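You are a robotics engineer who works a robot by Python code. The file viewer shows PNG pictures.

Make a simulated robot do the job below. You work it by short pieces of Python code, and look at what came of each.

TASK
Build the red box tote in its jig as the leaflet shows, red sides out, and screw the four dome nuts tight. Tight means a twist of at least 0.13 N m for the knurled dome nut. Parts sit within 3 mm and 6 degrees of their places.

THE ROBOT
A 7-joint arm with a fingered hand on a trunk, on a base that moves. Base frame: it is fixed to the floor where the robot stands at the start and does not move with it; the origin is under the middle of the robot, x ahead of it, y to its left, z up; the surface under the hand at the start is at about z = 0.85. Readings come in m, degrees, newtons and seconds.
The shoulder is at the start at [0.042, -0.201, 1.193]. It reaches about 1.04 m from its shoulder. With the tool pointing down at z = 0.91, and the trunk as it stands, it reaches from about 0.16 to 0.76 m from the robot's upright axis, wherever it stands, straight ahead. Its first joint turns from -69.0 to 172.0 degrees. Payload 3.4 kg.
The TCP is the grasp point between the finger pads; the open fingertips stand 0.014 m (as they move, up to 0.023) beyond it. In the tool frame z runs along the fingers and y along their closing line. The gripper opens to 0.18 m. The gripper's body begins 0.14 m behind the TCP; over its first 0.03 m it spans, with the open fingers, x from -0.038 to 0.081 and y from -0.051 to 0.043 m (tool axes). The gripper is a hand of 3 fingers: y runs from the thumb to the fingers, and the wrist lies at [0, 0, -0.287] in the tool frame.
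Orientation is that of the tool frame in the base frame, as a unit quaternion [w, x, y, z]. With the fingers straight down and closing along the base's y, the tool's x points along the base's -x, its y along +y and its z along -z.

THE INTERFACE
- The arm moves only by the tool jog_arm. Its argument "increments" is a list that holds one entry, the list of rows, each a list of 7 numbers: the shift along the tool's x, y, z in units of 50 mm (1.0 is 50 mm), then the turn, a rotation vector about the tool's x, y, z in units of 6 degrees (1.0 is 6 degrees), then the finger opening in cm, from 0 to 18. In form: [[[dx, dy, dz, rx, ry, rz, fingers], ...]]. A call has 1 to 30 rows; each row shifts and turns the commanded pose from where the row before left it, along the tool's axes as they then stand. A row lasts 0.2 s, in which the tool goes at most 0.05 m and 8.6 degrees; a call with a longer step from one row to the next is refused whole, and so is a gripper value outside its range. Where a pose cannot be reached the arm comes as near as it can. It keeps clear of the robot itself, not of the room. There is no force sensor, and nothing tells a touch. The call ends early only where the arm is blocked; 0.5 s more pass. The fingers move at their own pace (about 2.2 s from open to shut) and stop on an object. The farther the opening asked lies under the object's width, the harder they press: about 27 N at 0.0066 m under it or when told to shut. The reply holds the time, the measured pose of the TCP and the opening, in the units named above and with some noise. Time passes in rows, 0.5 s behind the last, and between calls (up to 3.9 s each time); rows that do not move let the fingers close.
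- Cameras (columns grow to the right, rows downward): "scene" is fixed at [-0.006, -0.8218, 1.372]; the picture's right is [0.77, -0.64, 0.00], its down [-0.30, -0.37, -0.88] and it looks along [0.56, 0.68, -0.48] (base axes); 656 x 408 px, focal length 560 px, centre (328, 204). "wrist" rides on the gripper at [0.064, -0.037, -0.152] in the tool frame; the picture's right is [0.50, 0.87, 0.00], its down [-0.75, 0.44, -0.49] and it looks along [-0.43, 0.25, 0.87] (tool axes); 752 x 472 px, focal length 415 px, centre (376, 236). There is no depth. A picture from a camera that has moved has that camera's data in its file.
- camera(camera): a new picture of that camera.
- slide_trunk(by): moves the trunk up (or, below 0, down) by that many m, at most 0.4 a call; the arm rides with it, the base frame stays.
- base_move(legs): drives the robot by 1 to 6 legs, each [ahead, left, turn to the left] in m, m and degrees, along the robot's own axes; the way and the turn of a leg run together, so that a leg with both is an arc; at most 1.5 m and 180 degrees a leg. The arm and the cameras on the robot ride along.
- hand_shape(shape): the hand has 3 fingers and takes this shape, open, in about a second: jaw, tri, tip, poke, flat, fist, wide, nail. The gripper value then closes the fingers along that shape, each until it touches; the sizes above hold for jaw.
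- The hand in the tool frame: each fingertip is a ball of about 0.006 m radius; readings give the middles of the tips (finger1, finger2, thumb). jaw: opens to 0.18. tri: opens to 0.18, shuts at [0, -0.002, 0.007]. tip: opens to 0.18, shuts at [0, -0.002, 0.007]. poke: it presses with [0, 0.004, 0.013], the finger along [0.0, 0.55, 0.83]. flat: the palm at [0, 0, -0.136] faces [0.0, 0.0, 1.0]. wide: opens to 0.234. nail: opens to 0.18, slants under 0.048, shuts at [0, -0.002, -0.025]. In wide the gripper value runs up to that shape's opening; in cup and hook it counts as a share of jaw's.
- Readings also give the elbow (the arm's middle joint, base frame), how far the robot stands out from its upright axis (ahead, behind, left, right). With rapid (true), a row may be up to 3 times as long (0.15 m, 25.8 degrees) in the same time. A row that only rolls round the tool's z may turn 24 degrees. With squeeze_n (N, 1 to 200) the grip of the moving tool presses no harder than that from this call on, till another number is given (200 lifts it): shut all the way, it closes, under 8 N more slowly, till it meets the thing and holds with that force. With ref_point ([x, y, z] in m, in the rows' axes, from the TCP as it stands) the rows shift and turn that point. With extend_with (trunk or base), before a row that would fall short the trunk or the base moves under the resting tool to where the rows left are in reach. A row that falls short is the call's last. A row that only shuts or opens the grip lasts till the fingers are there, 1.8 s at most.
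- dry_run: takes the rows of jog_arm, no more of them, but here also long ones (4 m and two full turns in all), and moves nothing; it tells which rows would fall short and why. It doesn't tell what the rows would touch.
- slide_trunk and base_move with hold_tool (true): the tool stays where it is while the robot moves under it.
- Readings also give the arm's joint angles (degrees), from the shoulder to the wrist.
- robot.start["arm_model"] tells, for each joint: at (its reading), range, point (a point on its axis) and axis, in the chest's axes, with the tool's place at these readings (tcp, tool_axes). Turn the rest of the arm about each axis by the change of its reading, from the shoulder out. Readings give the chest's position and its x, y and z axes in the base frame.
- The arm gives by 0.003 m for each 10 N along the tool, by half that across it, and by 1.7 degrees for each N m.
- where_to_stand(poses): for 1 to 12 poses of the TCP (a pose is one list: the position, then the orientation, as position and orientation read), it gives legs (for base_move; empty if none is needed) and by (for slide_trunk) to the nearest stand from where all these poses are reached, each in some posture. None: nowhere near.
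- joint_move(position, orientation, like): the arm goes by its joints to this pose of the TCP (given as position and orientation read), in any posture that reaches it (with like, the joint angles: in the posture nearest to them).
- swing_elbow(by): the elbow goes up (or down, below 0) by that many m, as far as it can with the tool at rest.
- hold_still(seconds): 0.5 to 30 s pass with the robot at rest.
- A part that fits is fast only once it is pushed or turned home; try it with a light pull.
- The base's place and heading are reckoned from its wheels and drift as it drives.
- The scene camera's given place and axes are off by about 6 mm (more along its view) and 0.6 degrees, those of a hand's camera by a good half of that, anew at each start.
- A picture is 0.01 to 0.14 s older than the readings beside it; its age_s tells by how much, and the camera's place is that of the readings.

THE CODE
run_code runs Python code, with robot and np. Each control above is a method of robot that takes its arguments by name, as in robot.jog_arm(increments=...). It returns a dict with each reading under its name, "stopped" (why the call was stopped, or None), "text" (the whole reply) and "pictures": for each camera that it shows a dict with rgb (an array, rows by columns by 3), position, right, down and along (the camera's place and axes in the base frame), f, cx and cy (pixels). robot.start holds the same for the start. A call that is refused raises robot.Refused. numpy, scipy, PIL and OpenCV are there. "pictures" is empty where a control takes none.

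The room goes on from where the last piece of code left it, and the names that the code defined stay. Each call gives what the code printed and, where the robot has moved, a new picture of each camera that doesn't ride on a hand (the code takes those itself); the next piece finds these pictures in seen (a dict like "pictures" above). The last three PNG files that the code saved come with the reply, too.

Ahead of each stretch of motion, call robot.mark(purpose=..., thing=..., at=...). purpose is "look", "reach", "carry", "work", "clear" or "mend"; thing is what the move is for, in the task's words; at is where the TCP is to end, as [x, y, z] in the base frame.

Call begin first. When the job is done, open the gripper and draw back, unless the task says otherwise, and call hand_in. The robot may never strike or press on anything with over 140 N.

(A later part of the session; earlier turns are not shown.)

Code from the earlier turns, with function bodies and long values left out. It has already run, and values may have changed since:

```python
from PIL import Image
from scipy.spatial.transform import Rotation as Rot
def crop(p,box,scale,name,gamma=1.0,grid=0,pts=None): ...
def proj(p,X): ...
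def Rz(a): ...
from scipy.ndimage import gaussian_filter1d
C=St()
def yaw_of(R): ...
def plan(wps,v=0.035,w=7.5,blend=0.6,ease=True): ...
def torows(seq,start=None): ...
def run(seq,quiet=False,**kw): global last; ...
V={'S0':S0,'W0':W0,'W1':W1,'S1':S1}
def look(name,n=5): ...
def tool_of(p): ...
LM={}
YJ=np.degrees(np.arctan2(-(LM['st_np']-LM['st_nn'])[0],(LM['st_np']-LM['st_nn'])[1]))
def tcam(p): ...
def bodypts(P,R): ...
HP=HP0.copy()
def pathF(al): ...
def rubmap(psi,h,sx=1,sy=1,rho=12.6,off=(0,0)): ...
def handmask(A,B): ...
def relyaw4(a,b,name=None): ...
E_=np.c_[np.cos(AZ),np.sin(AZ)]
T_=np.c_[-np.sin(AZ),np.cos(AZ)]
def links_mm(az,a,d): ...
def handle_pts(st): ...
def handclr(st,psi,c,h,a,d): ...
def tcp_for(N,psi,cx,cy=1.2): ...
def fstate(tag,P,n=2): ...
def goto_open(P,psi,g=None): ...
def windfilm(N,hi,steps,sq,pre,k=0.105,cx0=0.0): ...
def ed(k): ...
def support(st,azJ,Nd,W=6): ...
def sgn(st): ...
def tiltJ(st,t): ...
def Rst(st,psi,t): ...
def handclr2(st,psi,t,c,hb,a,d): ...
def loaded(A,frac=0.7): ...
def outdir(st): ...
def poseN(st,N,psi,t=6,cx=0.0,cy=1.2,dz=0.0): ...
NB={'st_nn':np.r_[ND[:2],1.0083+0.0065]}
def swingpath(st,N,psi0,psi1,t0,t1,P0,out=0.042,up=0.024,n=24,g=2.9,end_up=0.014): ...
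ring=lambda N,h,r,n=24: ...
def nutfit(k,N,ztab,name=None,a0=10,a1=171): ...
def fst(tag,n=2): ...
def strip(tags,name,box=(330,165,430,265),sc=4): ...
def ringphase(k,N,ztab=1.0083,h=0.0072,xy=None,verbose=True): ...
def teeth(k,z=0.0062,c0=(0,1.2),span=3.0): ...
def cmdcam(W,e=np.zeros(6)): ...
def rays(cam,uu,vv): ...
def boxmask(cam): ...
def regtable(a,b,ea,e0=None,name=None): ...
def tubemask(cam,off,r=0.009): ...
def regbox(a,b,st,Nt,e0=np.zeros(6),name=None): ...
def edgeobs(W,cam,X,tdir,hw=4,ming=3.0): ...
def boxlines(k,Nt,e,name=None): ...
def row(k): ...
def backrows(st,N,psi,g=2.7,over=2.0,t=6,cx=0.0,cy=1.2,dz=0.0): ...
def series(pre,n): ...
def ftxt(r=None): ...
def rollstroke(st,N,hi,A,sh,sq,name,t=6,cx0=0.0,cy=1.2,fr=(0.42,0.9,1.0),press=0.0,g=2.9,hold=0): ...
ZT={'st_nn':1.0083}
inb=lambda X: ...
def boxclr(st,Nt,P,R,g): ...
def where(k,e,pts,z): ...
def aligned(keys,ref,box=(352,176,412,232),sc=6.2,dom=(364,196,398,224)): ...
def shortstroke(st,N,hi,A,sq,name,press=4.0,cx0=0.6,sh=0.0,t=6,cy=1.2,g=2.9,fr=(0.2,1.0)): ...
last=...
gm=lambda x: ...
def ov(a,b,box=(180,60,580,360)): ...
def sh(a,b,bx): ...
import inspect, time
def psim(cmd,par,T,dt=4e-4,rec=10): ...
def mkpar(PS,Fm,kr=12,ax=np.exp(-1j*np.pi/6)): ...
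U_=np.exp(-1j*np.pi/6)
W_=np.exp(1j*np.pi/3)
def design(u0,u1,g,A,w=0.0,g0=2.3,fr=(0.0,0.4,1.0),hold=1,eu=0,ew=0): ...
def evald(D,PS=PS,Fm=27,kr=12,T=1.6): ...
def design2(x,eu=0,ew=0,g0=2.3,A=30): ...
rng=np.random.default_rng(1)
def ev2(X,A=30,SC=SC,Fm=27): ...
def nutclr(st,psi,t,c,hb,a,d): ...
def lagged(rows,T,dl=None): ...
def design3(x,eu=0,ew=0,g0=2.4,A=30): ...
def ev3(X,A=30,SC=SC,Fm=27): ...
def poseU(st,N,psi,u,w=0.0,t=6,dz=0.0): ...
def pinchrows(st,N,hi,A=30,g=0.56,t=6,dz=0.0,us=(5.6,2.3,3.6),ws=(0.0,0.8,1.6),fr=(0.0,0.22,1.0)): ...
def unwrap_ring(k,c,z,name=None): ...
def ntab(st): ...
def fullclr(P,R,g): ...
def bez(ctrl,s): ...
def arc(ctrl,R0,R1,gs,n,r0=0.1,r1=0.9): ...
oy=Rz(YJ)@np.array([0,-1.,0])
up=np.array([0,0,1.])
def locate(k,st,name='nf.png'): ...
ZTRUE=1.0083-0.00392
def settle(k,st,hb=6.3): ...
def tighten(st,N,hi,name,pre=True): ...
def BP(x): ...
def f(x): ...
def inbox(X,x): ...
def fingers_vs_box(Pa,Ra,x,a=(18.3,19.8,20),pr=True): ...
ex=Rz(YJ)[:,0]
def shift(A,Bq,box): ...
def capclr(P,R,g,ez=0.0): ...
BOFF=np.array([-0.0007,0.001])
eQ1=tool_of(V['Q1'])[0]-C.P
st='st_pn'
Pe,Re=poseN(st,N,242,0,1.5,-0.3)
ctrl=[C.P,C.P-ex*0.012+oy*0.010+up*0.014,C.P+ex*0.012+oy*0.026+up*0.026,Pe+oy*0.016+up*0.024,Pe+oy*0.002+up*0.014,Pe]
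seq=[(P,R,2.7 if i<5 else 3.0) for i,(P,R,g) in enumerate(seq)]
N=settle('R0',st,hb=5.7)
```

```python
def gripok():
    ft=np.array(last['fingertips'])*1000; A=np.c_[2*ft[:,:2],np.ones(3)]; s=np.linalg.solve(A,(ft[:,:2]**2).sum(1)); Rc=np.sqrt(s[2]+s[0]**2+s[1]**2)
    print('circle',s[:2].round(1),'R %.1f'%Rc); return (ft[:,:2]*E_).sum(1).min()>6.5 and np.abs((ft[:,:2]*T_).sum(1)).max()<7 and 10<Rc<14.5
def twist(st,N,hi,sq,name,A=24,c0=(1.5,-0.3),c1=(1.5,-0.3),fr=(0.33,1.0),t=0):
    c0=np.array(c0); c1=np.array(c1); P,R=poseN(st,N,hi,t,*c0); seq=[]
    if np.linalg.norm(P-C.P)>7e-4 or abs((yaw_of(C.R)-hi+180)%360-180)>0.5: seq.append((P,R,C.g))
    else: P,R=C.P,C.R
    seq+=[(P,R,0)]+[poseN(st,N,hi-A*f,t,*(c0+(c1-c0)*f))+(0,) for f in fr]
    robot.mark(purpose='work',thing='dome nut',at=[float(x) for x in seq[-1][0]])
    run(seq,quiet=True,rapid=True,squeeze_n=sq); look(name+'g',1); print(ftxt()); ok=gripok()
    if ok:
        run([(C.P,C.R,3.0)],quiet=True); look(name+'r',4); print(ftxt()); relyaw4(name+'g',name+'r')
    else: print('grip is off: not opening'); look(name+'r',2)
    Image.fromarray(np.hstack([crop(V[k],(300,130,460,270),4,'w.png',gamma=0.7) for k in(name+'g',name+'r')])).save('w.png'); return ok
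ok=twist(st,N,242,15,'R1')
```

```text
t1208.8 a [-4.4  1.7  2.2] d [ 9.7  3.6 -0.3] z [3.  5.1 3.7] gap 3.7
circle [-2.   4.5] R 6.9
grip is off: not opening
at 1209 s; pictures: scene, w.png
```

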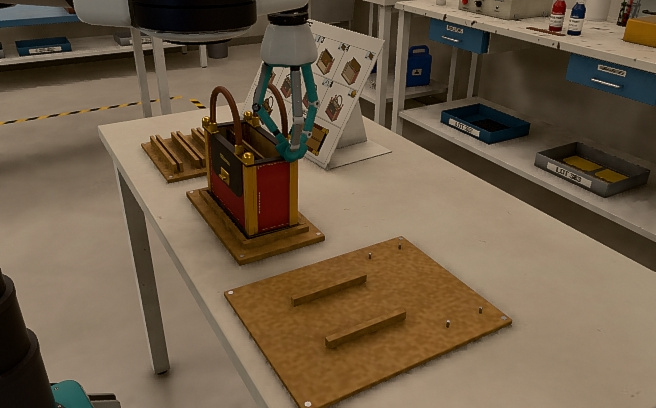

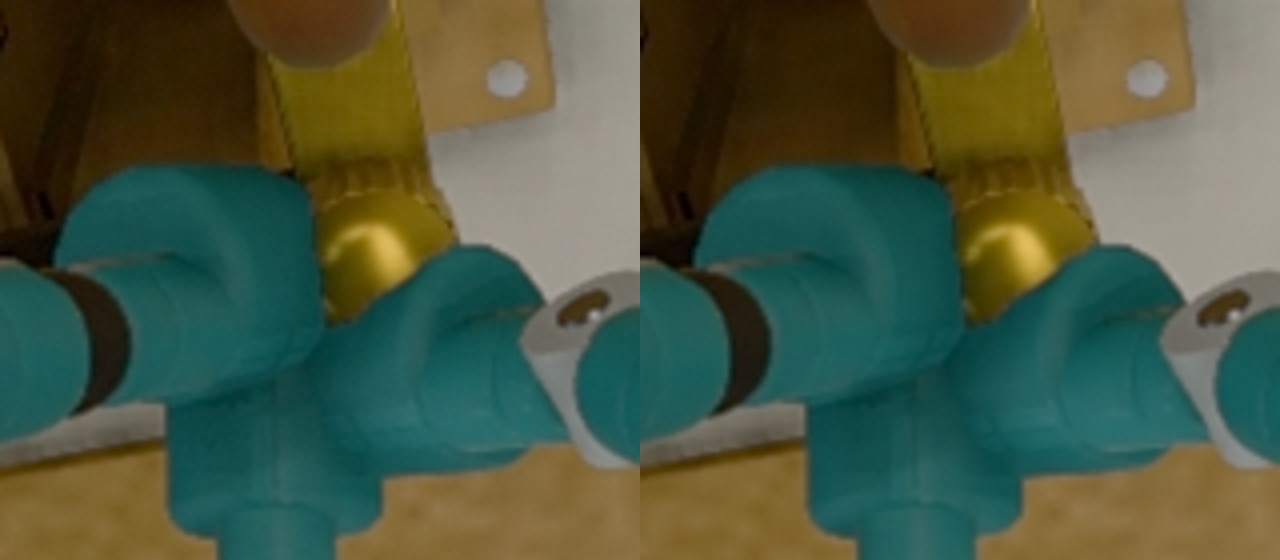

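```python
EZ=np.array([0.001,0.0008,-0.0025])
for st_ in ('st_np','st_pp'):
    NB[st_]=np.r_[LM[st_][:2]+BOFF-EZ[:2],ZTRUE-EZ[2]+0.0065]; ZT[st_]=ZTRUE-EZ[2]
for st_,ps in (('st_np',(185,175,165,155,146,140,135)),('st_pp',(80,75,69,60,50,45,40)),('st_pn',(355,345,335,326,320))):
    for psi in ps:
        N_=np.r_[LM[st_][:2]+BOFF,ZTRUE+0.0065]; P,R=poseN(st_,N_,psi,6,1.0,0.6); print(st_,psi,capclr(P,R,3.0),capclr(P,R,1.25))
st='st_np'; N=NB[st]; Pe,Re=poseN(st,N,168,6,1.0,0.6,dz=24)
A0=C.P.copy(); od=outdir(st)
wps=[(A0-ex*0.0055+oy*0.003,C.R,0,0.008),(A0-ex*0.008+oy*0.013+up*0.005,C.R,0,0.012),(A0-ex*0.008+oy*0.026+up*0.03,C.R,0,0.025),
     (np.r_[(A0-ex*0.015+oy*0.02)[:2],1.125],Rst(st,208,1),1.5,0.045),(np.array([0.462,-0.04,1.145]),Rst(st,190,3),3.0,0.048),(np.r_[(Pe+od*0.008)[:2],1.128],Rst(st,171,5.5),3.0,0.048),(Pe,Re,3.0,0.035)]
seq=plan(wps,blend=0.6)
seq=[(P,R,0.0 if P[2]<1.075 and i<12 else 3.0) for i,(P,R,g) in enumerate(seq)]
for P,R,g in seq: print(P.round(3),round(yaw_of(R)%360),g,capclr(P+EZ,R,g))
print(robot.dry_run(increments=[torows(seq)])['text'])
```

```text
st_np 185 [ 4.8  5.5 15.  77.3] [ 1.3 -3.3 15.7 77.3]
st_np 175 [ 5.1  5.5 19.3 78. ] [ 1.9 -3.3 19.5 78. ]
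st_np 165 [ 6.1  5.5 18.  77.4] [ 2.2 -3.3 17.7 77.4]
st_np 155 [ 5.7  5.5 13.7 78. ] [ 1.9 -3.3 13.3 78. ]
st_np 146 [ 4.2  5.5  8.6 77.5] [ 1.7 -3.3  8.6 77.5]
st_np 140 [ 2.3  5.5  5.2 77.6] [ 1.7 -3.3  5.2 77.6]
st_np 135 [ 0.3  5.5  2.2 78.1] [ 1.6 -3.3  2.1 78.1]
st_pp 80 [ 2.2  5.5  5.1 71.8] [ 1.7 -3.3  5.1 71.8]
st_pp 75 [ 4.   5.5  7.9 69.8] [ 1.7 -3.3  8.  69.8]
st_pp 69 [ 4.9  5.5 11.3 68.4] [ 1.8 -3.3 11.2 68.4]
st_pp 60 [ 6.4  5.5 15.9 68.3] [ 2.  -3.3 15.5 68.3]
st_pp 50 [ 5.5  5.5 19.8 68.9] [ 2.2 -3.3 19.6 68.9]
st_pp 45 [ 5.1  5.5 19.3 67.7] [ 1.9 -3.3 19.6 67.7]
st_pp 40 [ 4.9  5.5 17.2 67.6] [ 1.6 -3.3 17.9 67.6]
st_pn 355 [ 5.1  5.5 19.3 78. ] [ 1.9 -3.3 19.5 78. ]
st_pn 345 [ 6.1  5.5 18.  77.4] [ 2.2 -3.3 17.7 77.4]
st_pn 335 [ 5.7  5.5 13.7 78. ] [ 1.9 -3.3 13.3 78. ]
st_pn 326 [ 4.2  5.5  8.6 77.5] [ 1.7 -3.3  8.7 77.5]
st_pn 320 [ 2.3  5.5  5.2 77.7] [ 1.7 -3.3  5.2 77.7]
[ 0.489 -0.14   1.019] 218 0.0 [ -0.6 -12.9  19.7  59.6]
[ 0.485 -0.146  1.023] 218 0.0 [ 3.6 -6.8 27.1 63.5]
[ 0.482 -0.155  1.037] 218 0.0 [19.7  9.4 36.2 78. ]
[ 0.479 -0.159  1.066] 215 0.0 [ 48.1  35.8  46.4 106.5]
[ 0.476 -0.154  1.102] 210 3.0 [ 77.5  68.7  51.1 142.3]
[ 0.472 -0.129  1.126] 204 3.0 [ 95.5  91.8  51.2 165.6]
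[ 0.467 -0.089  1.136] 198 3.0 [103.3 109.3  39.  175.3]
[ 0.462 -0.045  1.141] 191 3.0 [111.3 126.   35.8 179.4]
[ 0.455 -0.003  1.139] 184 3.0 [104.4 112.3  27.1 179.4]
[0.448 0.037 1.132] 177 3.0 [ 98.4  96.2  35.2 176.3]
[0.443 0.065 1.118] 172 3.0 [ 86.2  83.5  44.9 168.4]
[0.443 0.071 1.09 ] 170 3.0 [ 61.4  58.1  33.5 143.5]
[0.445 0.069 1.061] 168 3.0 [ 35.   30.9  22.7 115.5]
[0.446 0.067 1.044] 168 3.0 [22.  16.6 19.6 99.4]
every row is in reach
fingertips at the last pose, as now bent (base frame): [[0.438, 0.063, 1.039], [0.444, 0.07, 1.037], [0.448, 0.071, 1.038]]
at 1209 s; pictures: scene
```

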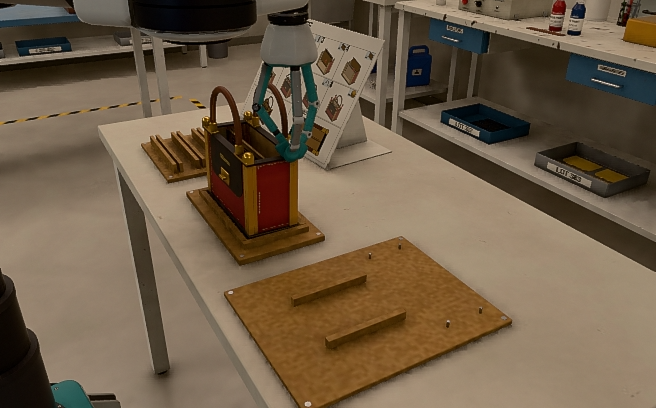

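```python
wps=[(A0-ex*0.0055+oy*0.003,C.R,0,0.0028),(A0-ex*0.008+oy*0.013+up*0.005,C.R,0,0.005),(A0-ex*0.008+oy*0.024+up*0.03,C.R,0,0.018),
     (np.r_[(A0-ex*0.015+oy*0.012)[:2],1.115],Rst(st,208,1),1.5,0.04),(np.array([0.462,-0.04,1.135]),Rst(st,190,3),3.0,0.046),(np.r_[(Pe+od*0.006)[:2],1.122],Rst(st,171,5.5),3.0,0.046),(Pe,Re,3.0,0.03)]
seq=plan(wps,blend=0.6); i0=next(i for i,s_ in enumerate(seq) if s_[0][2]>1.05)
seq=[(P,R,0.0 if i<i0 else 3.0) for i,(P,R,g) in enumerate(seq)]
print(len(seq),i0,np.min([capclr(P+EZ,R,g) for P,R,g in seq[i0:]],axis=0))
robot.mark(purpose='mend',thing='box tote',at=[float(x) for x in seq[i0][0]])
run(seq[:i0+1]+seq[i0+1:],quiet=True); look('T0',4); print(ftxt(),((tool_of(V['T0'])[0]-C.P)*1000).round(1),last['joint angles'])
N=settle('T0',st,hb=6.5)
crop(V['T0'],(230,40,530,300),4,'w.png',gamma=0.7);
```

```text
17 6 [22.  16.6 18.6 99.4]
t1212.9 a [21.4 20.5 21.5] d [-0.2 -0.2 -0.2] z [8.2 7.3 7.1] gap 29.2 [ 0.2  0.8 -3. ] [96.9, 40.4, -94.8, 113.5, -90.8, 91.4, -5.5]
T0 xy [0.4465 0.0661] shift mm [-0.67  0.12] tool [-1.47 -1.06 30.33] dr -0.72 n 29 mad 0.51
u,w -0.75 -1.65
T0 psi 168 c [-3.77  1.34] world phase 9.1 score 3.57 amp 2.16 vis 0.98 | alt [ 3.15 -4.37  0.44  1.64]
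ZT 1.0074 N [0.4465 0.0661 1.0139]
at 1213 s; pictures: scene, nf.png, w.png
```

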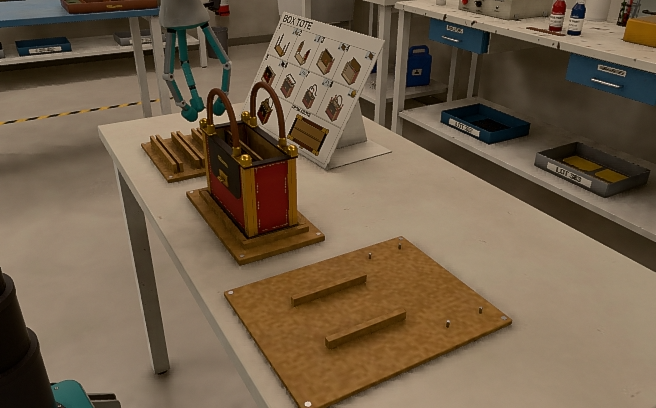

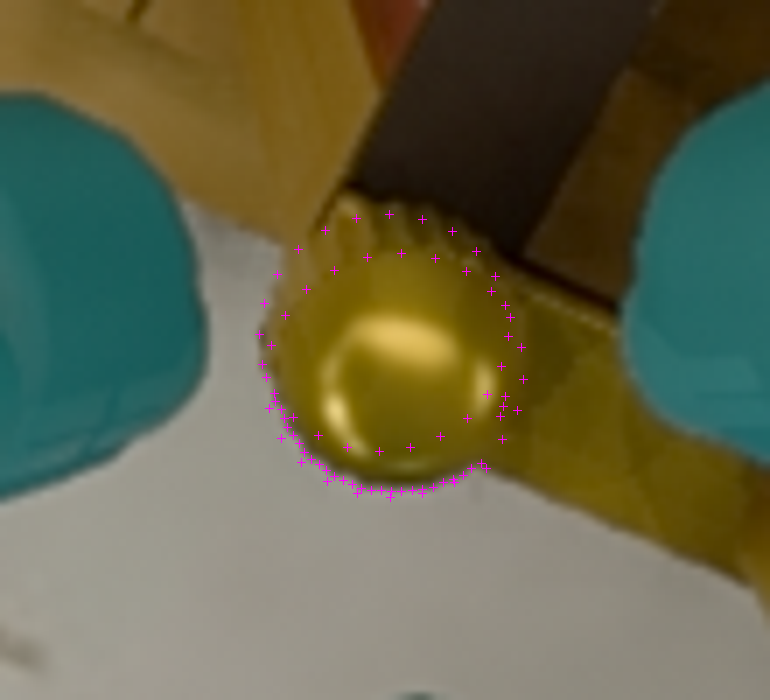

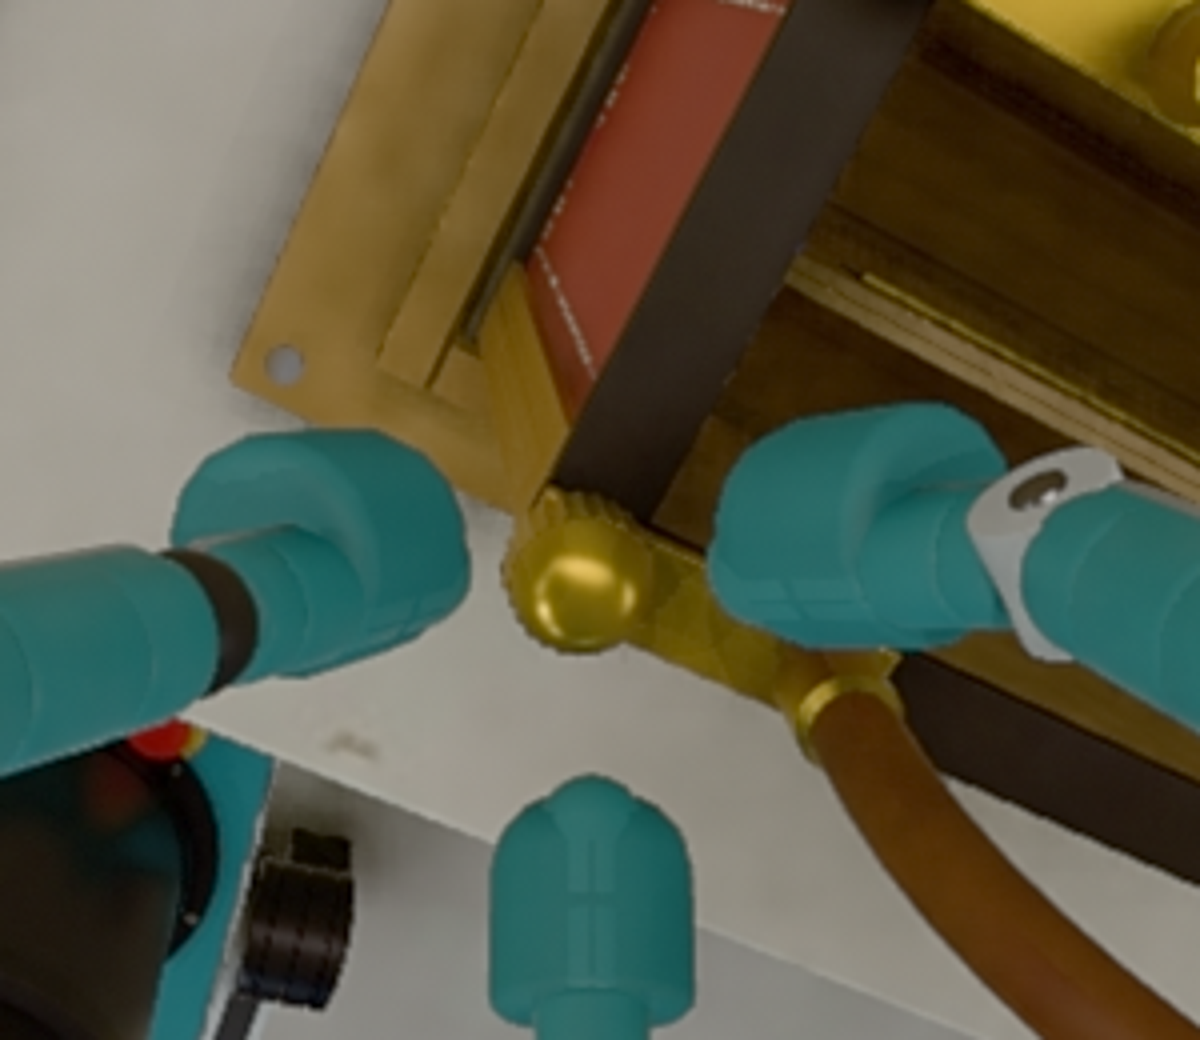

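```python
NB[st][:2]=(0.4473,0.0660); N=NB[st].copy(); Pe,Re=poseN(st,N,168,6,1.0,0.9)
seq=[(C.P+(Pe-C.P)*f,Re,3.0) for f in (0.3,0.68,0.92,1.0)]
robot.mark(purpose='reach',thing='dome nut',at=[float(x) for x in Pe])
run(seq,quiet=True); look('T1',5); print(ftxt(),((tool_of(V['T1'])[0]-C.P)*1000).round(1))
N=settle('T1',st,hb=6.5)
Image.fromarray(np.hstack([crop(V[k],(320,150,440,260),7,'w.png',gamma=0.7,pts=proj(tcam(V[k]),np.array([[0,0,0.007],[0,0,0.0]]))) for k in ('T1','K1')])).save('w.png')
```

```text
t1214.2 a [21.4 20.5 21.5] d [-0.2 -0.2 -0.2] z [8.2 7.3 7.1] gap 29.2 [ 1.   0.5 -3. ]
T1 xy [0.4474 0.0665] shift mm [0.12 0.5 ] tool [1.01 0.38 7.  ] dr 0.09 n 30 mad 0.90
u,w 0.68 0.83
T1 psi 168 c [2.31 0.68] world phase 6.8 score 4.85 amp 3.23 vis 1.00 | alt [ 4.44 -0.09  1.28 13.98]
ZT 1.0073 N [0.4474 0.0665 1.0138]
at 1214 s; pictures: scene, nf.png, w.png
```

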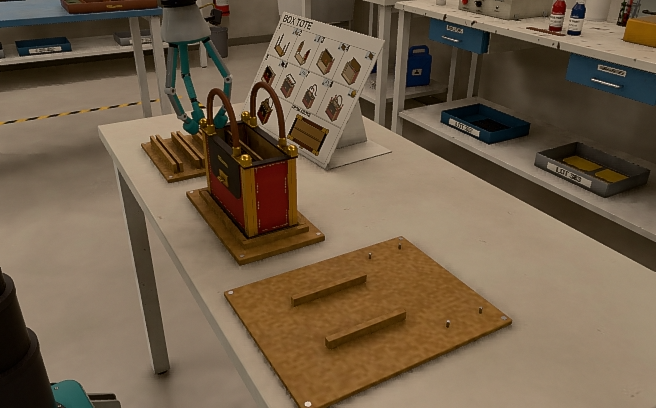

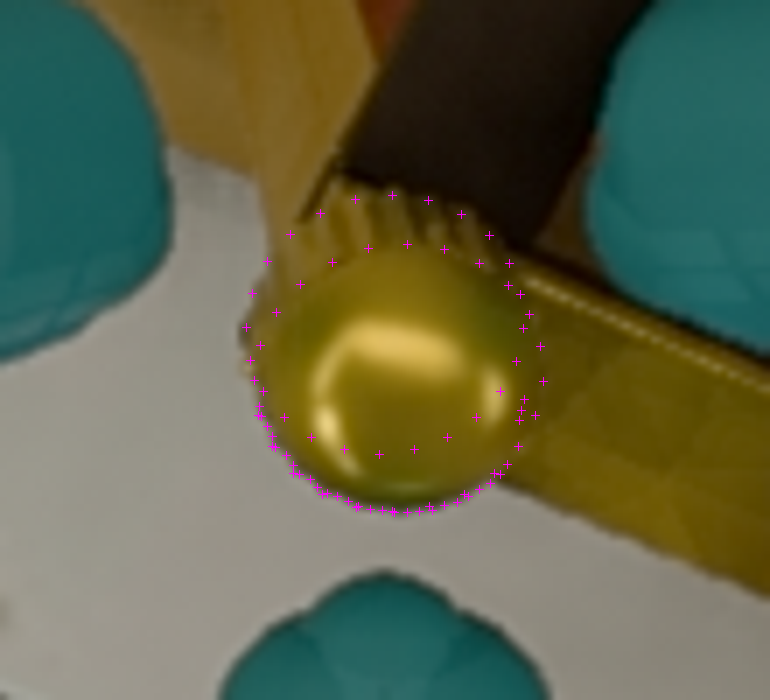

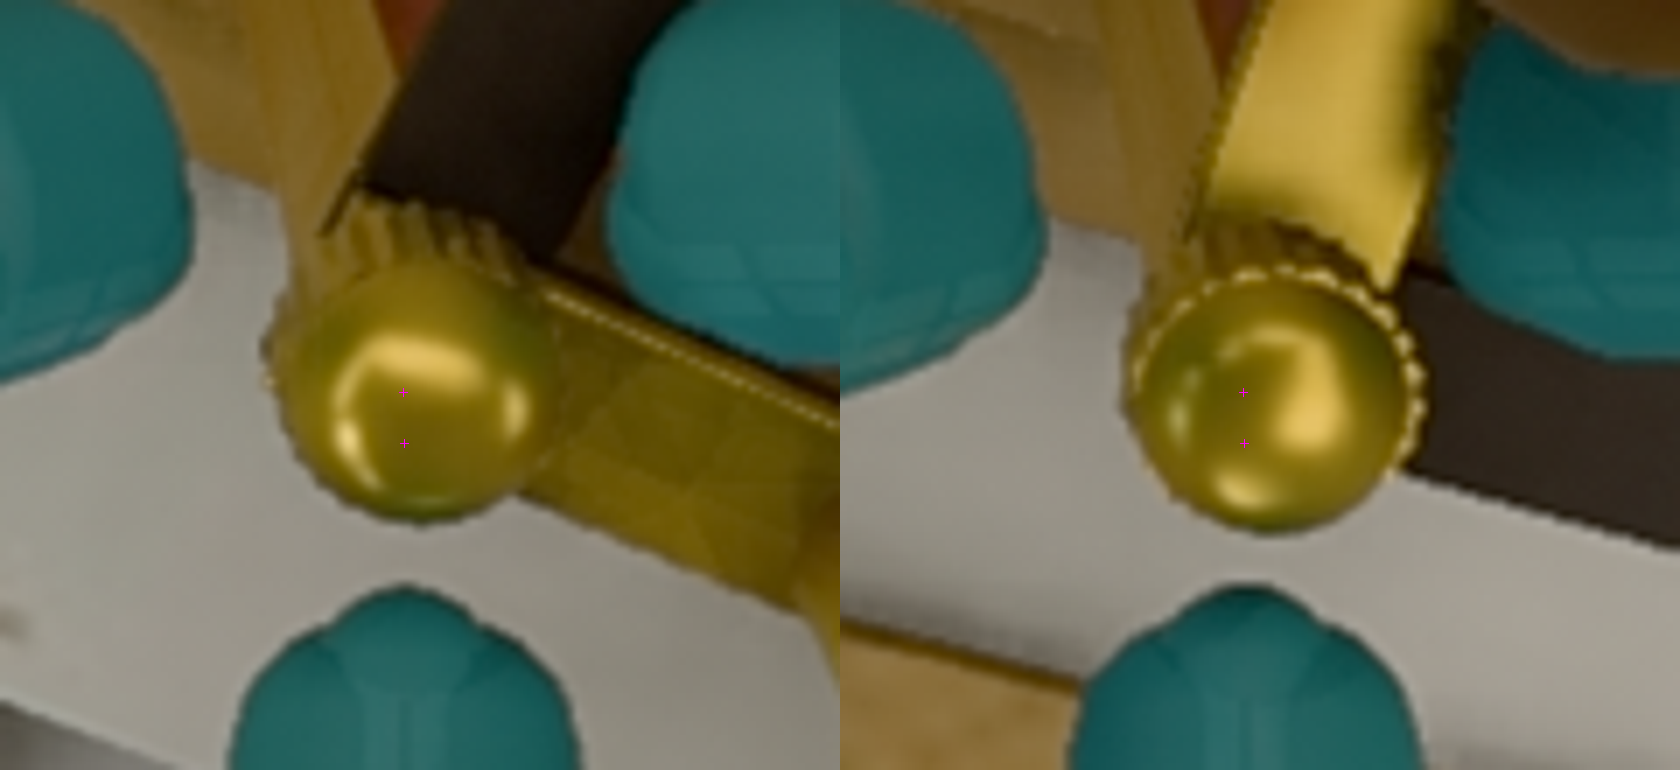

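```python
Xn=C.P+C.R@np.array([1.5,0.25,7.0])/1000; NB[st][:2]=Xn[:2]; N=NB[st].copy(); print(N)
ok=twist(st,N,168,12,'T2',A=24,c0=(0.9,1.0),c1=(1.2,0.5),t=6)
```

```text
[0.4479 0.0665 1.0138]
t1216.3 a [13.5 11.1 10.6] d [-3.8 -1.   0.6] z [7.5 7.2 6.7] gap 13.0
circle [1.8 1.3] R 12.0
t1217.6 a [21.2 21.8 21.3] d [-0.6 -0.5 -0.1] z [7.5 6.6 6.7] gap 30.8
T2g T2r 7000 1578 dP [ 0.13 -0.53 -0.62] drot [-0.045 -0.058 -0.352] mad 0.82 -> raw 0.21, corrected 0.19 Nm
at 1218 s; pictures: scene, w.png
```

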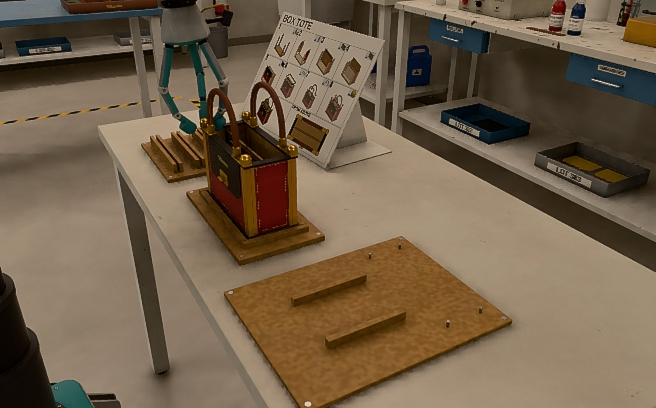

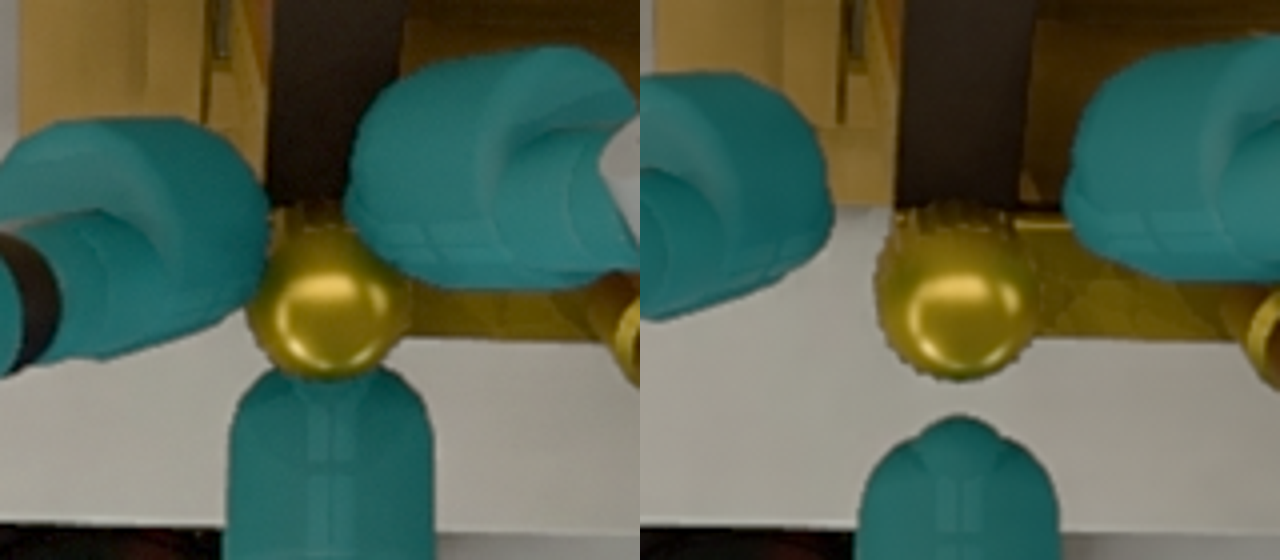

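```python
def sim2(rows,psi0,sg,sq,p,T=1.7,dt=5e-4,rec=20):
    """rows (n,m,4); p dict of (n,) arrays; returns t,torque,xb(2),a(3),d(2),c(2)"""
    n=len(rows); tt=np.arange(0,T+0.03,0.01); m=rows.shape[1]; x=np.clip(tt/0.2,0,m-1-1e-9); i=x.astype(int); f=(x-i)[None,:,None]
    X=gaussian_filter1d(rows[:,i]*(1-f)+rows[:,i+1]*f,7,axis=1,mode='nearest').astype(np.float32); AL=np.radians(X[...,2]); H=-(X[...,0]+1j*X[...,1])*np.exp(1j*AL); G=X[...,3]
    e0=np.exp(1j*np.radians([30,150,270]))[None].astype(np.complex64); g=lambda k:p[k][:,None].astype(np.float32)
    mu,v0,k0,kr,ct,lev,ta,tl=[g(k) for k in('mu','v0','k0','kr','ct','lev','ta','tl')]; Fq=(sq*p['fs'])[:,None].astype(np.float32); soft=np.array([1,1,0],np.float32)[None]; W=p['W']
    exj=np.exp(1j*np.radians(psi0+190))*sg[:,0]; eyj=np.exp(1j*np.radians(psi0+100))*sg[:,1]
    s=np.ones((n,3),np.float32)*(6.5+5*G[:,:1]); a=s.copy(); d=0*a; dl=0*a; ft=0*a; F=np.zeros((n,1),np.float32); xb=np.zeros(n,np.complex64); vb=xb.copy(); xa=xb.copy(); tch=a<0; Bp=None; out=[]
    for k in range(int(T/dt)):
        x=k*dt/0.01; i=int(x); f=x-i; h=H[:,i]*(1-f)+H[:,i+1]*f; al=AL[:,i]*(1-f)+AL[:,i+1]*f; e=e0*np.exp(1j*al)[:,None]; rel=(h+xa-xb)[:,None]+(a+1j*d)*e
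        if Bp is None: Bp=rel; alp=al
        R=np.abs(rel); nn=rel/R; N=np.maximum(0,0.6*(14.6-R))+np.maximum(0,40*(12.9-R)); vs=((rel-Bp)*np.conj(nn)).imag-5.0*(al-alp)[:,None]; Bp=rel; alp=al
        ft=np.clip((ft+40*vs)/(1+40*dt*v0/np.maximum(N,1e-3)),-mu*N,mu*N); Fn=(-N+1j*ft)*nn; loc=-Fn*np.conj(e)
        tch|=N>0.6; s=np.where(tch,s+(a-s)*dt/ta,np.maximum(s-41*dt,6.5+5*G[:,i:i+1])); on=tch.sum(1,keepdims=True)>=g('nt')
        F=np.minimum(F+on*Fq*dt/g('tr'),Fq); Fi=F*tch+kr*(a-s); dl+=(d-dl)*dt/tl
        a=a+dt*(loc.real-Fi)/np.maximum(ct,0.04); d=d+soft*dt*(loc.imag-k0*(d-dl)+Fi/lev*d)/ct; a=np.clip(a,-12,30); d=np.clip(d,-18,18)
        Ft=Fn.sum(1); xa=xa+dt*(-Ft-6.7*xa)/0.5; bx=(xb*np.conj(exj)).real; by=(xb*np.conj(eyj)).real
        z=0.62*np.maximum(bx-0.6,0)+1.38*np.maximum(by-0.6,0); Fz=np.minimum(p['kz']*z,0.5*p['mu']*N.sum(1))
        fr=(W*0.33*np.clip(bx/0.6,-1,1)+0.62*Fz*(bx>0.6))*exj+(W*0.71*np.clip(by/0.6,-1,1)+1.38*Fz*(by>0.6))*eyj
        vb=(vb+dt*(Ft-fr)/(W*5e-5))/(1+dt*0.02/(W*5e-5)); xb=xb+dt*vb
        if k%rec==0: c=(xb-h-xa)*np.exp(-1j*al); out.append(np.c_[ft.sum(1)*7.7e-3,np.abs(xb),a,d[:,:2],c.real,c.imag])
    return np.array(out)
def mk(cs_,rolls,gs):
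    r=[[c.real,c.imag,A,g] for c,A,g in zip(cs_,rolls,gs)]
    while len(r)<8: r.append(r[-1])
    return np.array(r,float)
def Lrows(c0,c1,a1,A): return mk([c0,c0,c0,c0,c0+(c1-c0)*a1/A,c1],[0,0,0,0,a1,A],[2.2,0,0,0,0,0])
def Mrows(us,ws,rolls,g=0.56): return mk([u*U_+w*W_ for u,w in zip((us[0],)*3+us,(ws[0],)*3+ws)],[0,0,0]+list(rolls),[2.5]*3+[g]*len(us))
ST={'E':(Lrows(0.8j,0.8j,15,34),134,(1,1),12),'J':(Lrows(1.2j,4+1.2j,22,46),255,(1,1),13),'K':(Lrows(1.0+1.3j,1.0+1.3j,3,15),249,(1,1),17),'L':(Lrows(1.2+1.2j,0.9+1.0j,8,24),249,(1,1),12),
    'M':(Mrows((5.7,2.2,3.3),(0,0.8,1.6),(1,7,30)),255,(1,1),27),'P':(Mrows((5.8,2.3,3.4,3.5),(0,0.8,1.5,1.6),(1,7,26,30)),236,(-1,1),27),'R':(Lrows(1.65-0.68j,1.5-0.3j,8,24),242,(-1,1),15),'T':(Lrows(0.9+1j,1.2+0.5j,8,24),168,(1,-1),12)}
RNG=dict(mu=(0.15,1.5),v0=(0.3,60),k0=(0.5,8),kr=(0.3,8),ct=(0.04,0.6),lev=(15,300),ta=(0.1,20),tl=(0.15,50),fs=(0.6,3),W=(3,10),kz=(0.8,3.3),tr=(0.05,0.5),nt=(1.01,3.0)); PK=list(RNG)
LO=np.log([RNG[k][0] for k in PK]); HI=np.log([RNG[k][1] for k in PK])
def topar(Z,rep=1): X=np.tile(np.exp(LO+(HI-LO)*Z),(rep,1)); return {k:X[:,j] for j,k in enumerate(PK)}
def simall(Z,S=ST,T=1.5):
    n=len(Z); K=list(S); rp=lambda j: np.concatenate([np.repeat(np.array(S[k][j],float)[None],n,0) for k in K]); o=sim2(rp(0),rp(1),rp(2),rp(3),topar(Z,len(K)),T=T); return {k:o[:,i*n:(i+1)*n] for i,k in enumerate(K)}
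def score(O):
    q=lambda x,m,s:np.minimum(((x-np.array(m))/s)**2,9).reshape(len(x),-1).sum(1); ej=lambda k:(np.hypot(O[k][-1,:,7],O[k][-1,:,8])>7)|(O[k][-1,:,2:5].min(1)<3); j=120; S={}
    S['E']=q(O['E'][j,:,2:7],(12.2,12.4,11.1,-4.4,-3.9),1.1); S['K']=0.4*q(O['K'][j,:,2:7],(12.4,13.3,9.2,-4,-2.9),1.3)
    S['L']=q(O['L'][j,:,2:7],(12.9,12.9,11.6,-2.2,-1.9),1.0)+q(O['L'][j,:,0],0.165,0.045); S['T']=q(O['T'][j,:,2:7],(13.9,11.5,11,-3.8,-1.2),1.0)+q(O['T'][j,:,0],0.165,0.045)
    S['M']=q(O['M'][j,:,2:7],(15.3,8.8,12.3,-1.8,-3.8),1.2)+q(O['M'][j,:,0],0.29,0.05)
    for k in 'JPR': S[k]=8.0*~ej(k)
    return sum(S.values()),S
t0=time.time(); Z=rng.random((500,len(PK))); O=simall(Z); sc,Sx=score(O); print(time.time()-t0); ALLZ,ALLS=Z,sc
def rep(Z,sc,Sx,O,n=6):
    for i in np.argsort(sc)[:n]: print('%.1f'%sc[i],' '.join('%s %.2f'%(k,v[i]) for k,v in topar(Z).items()),'|',' '.join('%s%.0f'%(k,v[i]) for k,v in Sx.items()),'| T L %.2f M %.2f'%(O['L'][120,i,0],O['M'][120,i,0]))
rep(Z,sc,Sx,O)
```

```text
15.616230726242065
39.0 mu 0.61 v0 1.22 k0 4.16 kr 7.56 ct 0.36 lev 57.79 ta 3.60 tl 16.53 fs 0.87 W 6.21 kz 1.10 tr 0.30 nt 1.87 | E3 K3 L3 T3 M3 J8 P8 R8 | T L 0.16 M 0.25
42.1 mu 0.58 v0 3.17 k0 4.74 kr 3.36 ct 0.36 lev 89.76 ta 8.36 tl 2.69 fs 0.92 W 4.67 kz 0.82 tr 0.13 nt 1.93 | E3 K4 L5 T3 M4 J8 P8 R8 | T L 0.15 M 0.26
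42.2 mu 0.54 v0 2.10 k0 4.04 kr 3.40 ct 0.43 lev 263.76 ta 4.07 tl 3.06 fs 1.12 W 6.76 kz 1.55 tr 0.07 nt 2.84 | E1 K4 L6 T3 M4 J8 P8 R8 | T L 0.17 M 0.21
42.3 mu 0.40 v0 1.19 k0 3.22 kr 6.21 ct 0.32 lev 69.21 ta 2.90 tl 2.64 fs 1.24 W 9.25 kz 1.66 tr 0.14 nt 1.06 | E1 K3 L5 T5 M4 J8 P8 R8 | T L 0.11 M 0.21
44.4 mu 0.87 v0 0.64 k0 6.80 kr 4.35 ct 0.08 lev 56.11 ta 5.66 tl 0.38 fs 0.90 W 4.92 kz 2.68 tr 0.09 nt 2.24 | E2 K4 L4 T5 M7 J8 P8 R8 | T L 0.13 M 0.31
46.0 mu 0.71 v0 1.80 k0 3.59 kr 5.77 ct 0.09 lev 54.28 ta 0.98 tl 1.78 fs 1.62 W 8.12 kz 1.80 tr 0.12 nt 1.91 | E0 K3 L8 T4 M14 J8 P0 R8 | T L 0.17 M 0.24
at 1218 s; pictures: none, as the robot has not moved
```

```python
t0=time.time()
for it in range(3):
    el=ALLZ[np.argsort(ALLS)[:(30 if it==0 else 20)]]; Z=np.clip(el[rng.integers(len(el),size=450)]+rng.standard_normal((450,len(PK)))*(0.14,0.11,0.09)[it],0,1)
    O=simall(Z); sc,Sx=score(O); ALLZ=np.vstack([ALLZ,Z]); ALLS=np.r_[ALLS,sc]; print(it,round(time.time()-t0)); rep(Z,sc,Sx,O,5)
    ej=(Sx['R']==0); print('R ejects',ej.sum(),'best',sc[ej].min() if ej.any() else None,'P ejects',(Sx['P']==0).sum(),'J',(Sx['J']==0).sum())
```

```text
0 13
40.1 mu 0.52 v0 0.39 k0 3.39 kr 7.94 ct 0.48 lev 64.44 ta 2.79 tl 4.67 fs 1.16 W 10.00 kz 1.80 tr 0.15 nt 1.01 | E1 K3 L6 T4 M3 J8 P8 R8 | T L 0.16 M 0.25
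41.5 mu 0.52 v0 3.02 k0 5.43 kr 2.89 ct 0.13 lev 44.43 ta 1.56 tl 4.40 fs 1.62 W 9.77 kz 1.75 tr 0.16 nt 1.76 | E3 K4 L4 T3 M12 J8 P0 R8 | T L 0.19 M 0.27
41.6 mu 0.81 v0 0.90 k0 4.52 kr 3.60 ct 0.08 lev 101.14 ta 9.24 tl 4.43 fs 0.73 W 8.26 kz 1.39 tr 0.33 nt 3.00 | E7 K4 L1 T4 M2 J8 P8 R8 | T L 0.16 M 0.27
41.7 mu 0.50 v0 1.06 k0 3.12 kr 0.63 ct 0.05 lev 51.60 ta 0.99 tl 10.24 fs 0.89 W 7.84 kz 2.67 tr 0.06 nt 3.00 | E3 K4 L3 T4 M12 J0 P8 R8 | T L 0.12 M 0.16
42.1 mu 0.65 v0 2.02 k0 4.54 kr 2.87 ct 0.31 lev 61.28 ta 20.00 tl 3.90 fs 0.95 W 5.54 kz 0.94 tr 0.13 nt 2.04 | E2 K4 L6 T3 M3 J8 P8 R8 | T L 0.19 M 0.23
R ejects 2 best 143.249949598113 P ejects 108 J 23
1 28
37.5 mu 0.56 v0 1.67 k0 4.06 kr 0.54 ct 0.04 lev 48.62 ta 1.26 tl 12.20 fs 1.05 W 9.06 kz 2.21 tr 0.05 nt 2.64 | E4 K4 L2 T3 M8 J0 P8 R8 | T L 0.15 M 0.19
38.0 mu 0.56 v0 1.46 k0 4.07 kr 4.87 ct 0.32 lev 174.82 ta 5.15 tl 5.04 fs 1.08 W 8.45 kz 2.11 tr 0.05 nt 2.58 | E1 K3 L4 T3 M2 J8 P8 R8 | T L 0.17 M 0.30
38.1 mu 0.43 v0 0.96 k0 3.57 kr 4.81 ct 0.36 lev 200.69 ta 3.16 tl 9.97 fs 1.19 W 7.19 kz 1.76 tr 0.07 nt 2.97 | E1 K3 L4 T3 M3 J8 P8 R8 | T L 0.15 M 0.24
38.3 mu 0.53 v0 0.35 k0 4.55 kr 8.00 ct 0.39 lev 58.04 ta 1.90 tl 9.66 fs 1.04 W 7.92 kz 1.75 tr 0.17 nt 1.16 | E4 K3 L3 T2 M2 J8 P8 R8 | T L 0.17 M 0.27
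38.5 mu 0.57 v0 0.63 k0 3.96 kr 3.13 ct 0.38 lev 174.07 ta 1.64 tl 7.11 fs 0.93 W 7.67 kz 1.60 tr 0.08 nt 2.92 | E2 K4 L4 T3 M2 J8 P8 R8 | T L 0.17 M 0.24
R ejects 1 best 135.7192427723787 P ejects 37 J 30
2 39
35.9 mu 0.81 v0 0.89 k0 4.18 kr 0.62 ct 0.05 lev 46.21 ta 1.37 tl 10.13 fs 0.84 W 8.36 kz 2.62 tr 0.05 nt 3.00 | E4 K4 L2 T5 M5 J0 P8 R8 | T L 0.19 M 0.23
36.9 mu 0.54 v0 0.87 k0 4.52 kr 0.68 ct 0.04 lev 37.98 ta 2.94 tl 7.96 fs 1.11 W 9.51 kz 2.89 tr 0.05 nt 3.00 | E5 K4 L2 T3 M7 J0 P8 R8 | T L 0.16 M 0.22
37.0 mu 0.67 v0 1.38 k0 3.73 kr 0.48 ct 0.05 lev 65.17 ta 0.44 tl 25.91 fs 0.90 W 8.55 kz 2.26 tr 0.05 nt 2.57 | E4 K4 L2 T4 M7 J0 P8 R8 | T L 0.16 M 0.18
37.0 mu 0.50 v0 0.37 k0 4.90 kr 6.86 ct 0.47 lev 46.98 ta 1.98 tl 3.70 fs 1.15 W 9.65 kz 1.20 tr 0.17 nt 1.01 | E2 K3 L3 T2 M2 J8 P8 R8 | T L 0.18 M 0.29
37.2 mu 0.43 v0 0.34 k0 3.93 kr 8.00 ct 0.39 lev 77.28 ta 3.08 tl 8.55 fs 1.48 W 10.00 kz 1.77 tr 0.19 nt 1.10 | E1 K3 L4 T3 M2 J8 P8 R8 | T L 0.16 M 0.28
R ejects 0 best None P ejects 5 J 28
at 1218 s; pictures: none, as the robot has not moved
```

```python
ENS=ALLZ[np.argsort(ALLS)[:40]]; print({k:np.percentile(v,[15,50,85]).round(2).tolist() for k,v in topar(ENS).items()})
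CAND={'T12':ST['T'],'M(nn)':ST['M']}
for sq in (16,20,27):
    for c0,c1 in ((0.9+1j,1.2+0.5j),(1+0.5j,2.5+0.3j),(3+0j,3+0.3j)):
        for A in (18,26): CAND['%d %s %s %d'%(sq,c0,c1,A)]=(Lrows(c0,c1,A/3,A),168,(1,-1),sq)
CAND['M(np)']=(ST['M'][0],170,(1,-1),27)
O=simall(ENS,CAND)
for k,o in O.items():
    pk=gaussian_filter1d(o[:,:,0],4,axis=0).max(0); print('%-28s peak'%k,np.percentile(pk,[10,50,90]).round(2),'end',np.percentile(o[120,:,0],[10,50,90]).round(2),'box',np.percentile(o[:,:,1].max(0),[50,90]).round(1),'a',np.median(o[120,:,2:5],0).round(1),'d',np.median(o[120,:,5:7],0).round(1),'ej %.2f'%((np.hypot(o[-1,:,7],o[-1,:,8])>7)|(o[-1,:,2:5].min(1)<3)).mean())
```

```text
{'mu': [0.48, 0.56, 0.72], 'v0': [0.33, 0.73, 1.39], 'k0': [3.73, 4.04, 4.52], 'kr': [1.28, 5.8, 8.0], 'ct': [0.06, 0.35, 0.48], 'lev': [48.37, 64.99, 178.7], 'ta': [1.29, 2.1, 7.35], 'tl': [3.66, 7.7, 13.35], 'fs': [0.88, 0.99, 1.16], 'W': [7.19, 8.41, 9.56], 'kz': [1.28, 1.76, 2.27], 'tr': [0.05, 0.15, 0.21], 'nt': [1.05, 1.76, 2.86]}
T12                          peak [0.17 0.19 0.21] end [0.15 0.17 0.18] box [0.3 0.5] a [13.7 12.  11.4] d [-2.9 -2.4] ej 0.00
M(nn)                        peak [0.23 0.32 0.36] end [0.22 0.26 0.3 ] box [0.8 1.1] a [15.2  7.6 12.8] d [-2.5 -3.1] ej 0.00
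16 (0.9+1j) (1.2+0.5j) 18    peak [0.19 0.21 0.23] end [0.16 0.18 0.2 ] box [0.3 0.7] a [14.  11.5 11.4] d [-2.6 -2.5] ej 0.00
16 (0.9+1j) (1.2+0.5j) 26    peak [0.2  0.22 0.25] end [0.17 0.2  0.21] box [0.3 0.8] a [13.6 11.7 11.3] d [-3.3 -3.1] ej 0.00
16 (1+0.5j) (2.5+0.3j) 18    peak [0.19 0.21 0.23] end [0.16 0.18 0.2 ] box [0.4 0.5] a [14.1 11.  11.8] d [-2.6 -2.6] ej 0.00
16 (1+0.5j) (2.5+0.3j) 26    peak [0.2  0.23 0.25] end [0.17 0.2  0.22] box [0.5 0.7] a [13.9 11.1 11.6] d [-3.3 -3. ] ej 0.00
16 (3+0j) (3+0.3j) 18        peak [0.2  0.21 0.24] end [0.18 0.19 0.21] box [1.3 1.5] a [16.7  8.6 11.1] d [-2.8 -1.7] ej 0.00
16 (3+0j) (3+0.3j) 26        peak [0.2  0.23 0.26] end [0.18 0.2  0.23] box [1.1 2.3] a [16.6  8.8 11.1] d [-3.3 -1.8] ej 0.00
20 (0.9+1j) (1.2+0.5j) 18    peak [0.19 0.22 0.25] end [0.17 0.19 0.21] box [0.4 0.8] a [14.1 11.1 11.3] d [-2.7 -2.6] ej 0.00
20 (0.9+1j) (1.2+0.5j) 26    peak [0.22 0.26 0.28] end [0.18 0.22 0.26] box [0.4 1.2] a [13.7 11.3 11.3] d [-3.5 -3.5] ej 0.00
20 (1+0.5j) (2.5+0.3j) 18    peak [0.19 0.22 0.25] end [0.17 0.19 0.21] box [0.3 0.4] a [14.2 10.6 11.7] d [-2.8 -2.8] ej 0.00
20 (1+0.5j) (2.5+0.3j) 26    peak [0.23 0.26 0.28] end [0.18 0.22 0.25] box [0.4 0.6] a [13.9 10.7 11.6] d [-3.5 -3.6] ej 0.00
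20 (3+0j) (3+0.3j) 18        peak [0.2  0.24 0.26] end [0.18 0.21 0.23] box [1.3 1.5] a [16.7  8.4 11.1] d [-3.1 -2.2] ej 0.00
20 (3+0j) (3+0.3j) 26        peak [0.25 0.26 0.3 ] end [0.21 0.24 0.26] box [1.4 2. ] a [16.8  8.2 10.9] d [-3.9 -2.2] ej 0.00
27 (0.9+1j) (1.2+0.5j) 18    peak [0.19 0.23 0.27] end [0.16 0.19 0.22] box [0.6 0.9] a [14.2 10.7 11.1] d [-3.  -2.8] ej 0.00
27 (0.9+1j) (1.2+0.5j) 26    peak [0.23 0.27 0.31] end [0.19 0.23 0.27] box [0.6 1.5] a [13.9 10.5 11.1] d [-3.8 -3.7] ej 0.00
27 (1+0.5j) (2.5+0.3j) 18    peak [0.17 0.22 0.26] end [0.15 0.18 0.22] box [0.3 0.4] a [14.2 10.3 11.5] d [-2.9 -2.9] ej 0.00
27 (1+0.5j) (2.5+0.3j) 26    peak [0.22 0.28 0.31] end [0.19 0.23 0.27] box [0.3 0.6] a [14.1 10.1 11.4] d [-3.9 -3.9] ej 0.00
27 (3+0j) (3+0.3j) 18        peak [0.18 0.22 0.26] end [0.16 0.19 0.22] box [1.4 1.5] a [16.4  8.2 11. ] d [-3.2 -2.6] ej 0.00
27 (3+0j) (3+0.3j) 26        peak [0.25 0.3  0.33] end [0.22 0.25 0.29] box [1.8 2.1] a [16.7  7.7 10.7] d [-4.4 -3.2] ej 0.00
M(np)                        peak [0.21 0.32 0.37] end [0.2  0.26 0.3 ] box [1.3 1.7] a [15.3  7.4 12.8] d [-2.7 -3. ] ej 0.00
at 1218 s; pictures: none, as the robot has not moved
```

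```python
q=V['T2r']; xy=nutfit('T2r',N,ZT[st]); 
c0=(1.0,0.6)
seq=[poseN(st,N,152,6,1.1,0.55)+(3.0,),poseN(st,N,169,6,*c0)+(3.0,)]
robot.mark(purpose='reach',thing='dome nut',at=[float(x) for x in seq[-1][0]])
run(seq,quiet=True,rapid=True); look('T3a',1); look('T3b',1); r=robot.hold_still(seconds=0.5); last.update(r); look('T3',4)
relyaw4('T3a','T3'); relyaw4('T3b','T3'); xy=nutfit('T3',N,ZT[st],name='nf.png')
print([round(robot.camera(camera='wrist')['pictures']['wrist']['age_s'],3) for _ in range(4)])
Image.fromarray(np.hstack([crop(V[k],(320,150,440,260),7,'w.png',gamma=0.7,pts=proj(tcam(V[k]),np.array([[0,0,0.007],[0,0,0.0]]))) for k in ('T1','T3')])).save('w.png')
```

```text
T2r xy [0.4482 0.0667] shift mm [0.25 0.14] tool [1.32 0.24 7.  ] dr 1.00 n 30 mad 0.30
T3a T3 7000 2742 dP [-0.01 -0.04  0.27] drot [-0.084 -0.05   0.274] mad 0.38 -> raw -0.16, corrected -0.16 Nm
T3b T3 7000 2787 dP [-0.   -0.04  0.24] drot [-0.084 -0.049  0.275] mad 0.34 -> raw -0.16, corrected -0.16 Nm
T3 xy [0.4474 0.0664] shift mm [-0.49 -0.11] tool [0.54 0.8  6.98] dr -0.14 n 31 mad 1.06
[0.112, 0.112, 0.112, 0.112]
at 1219 s; pictures: scene, nf.png, w.png
```

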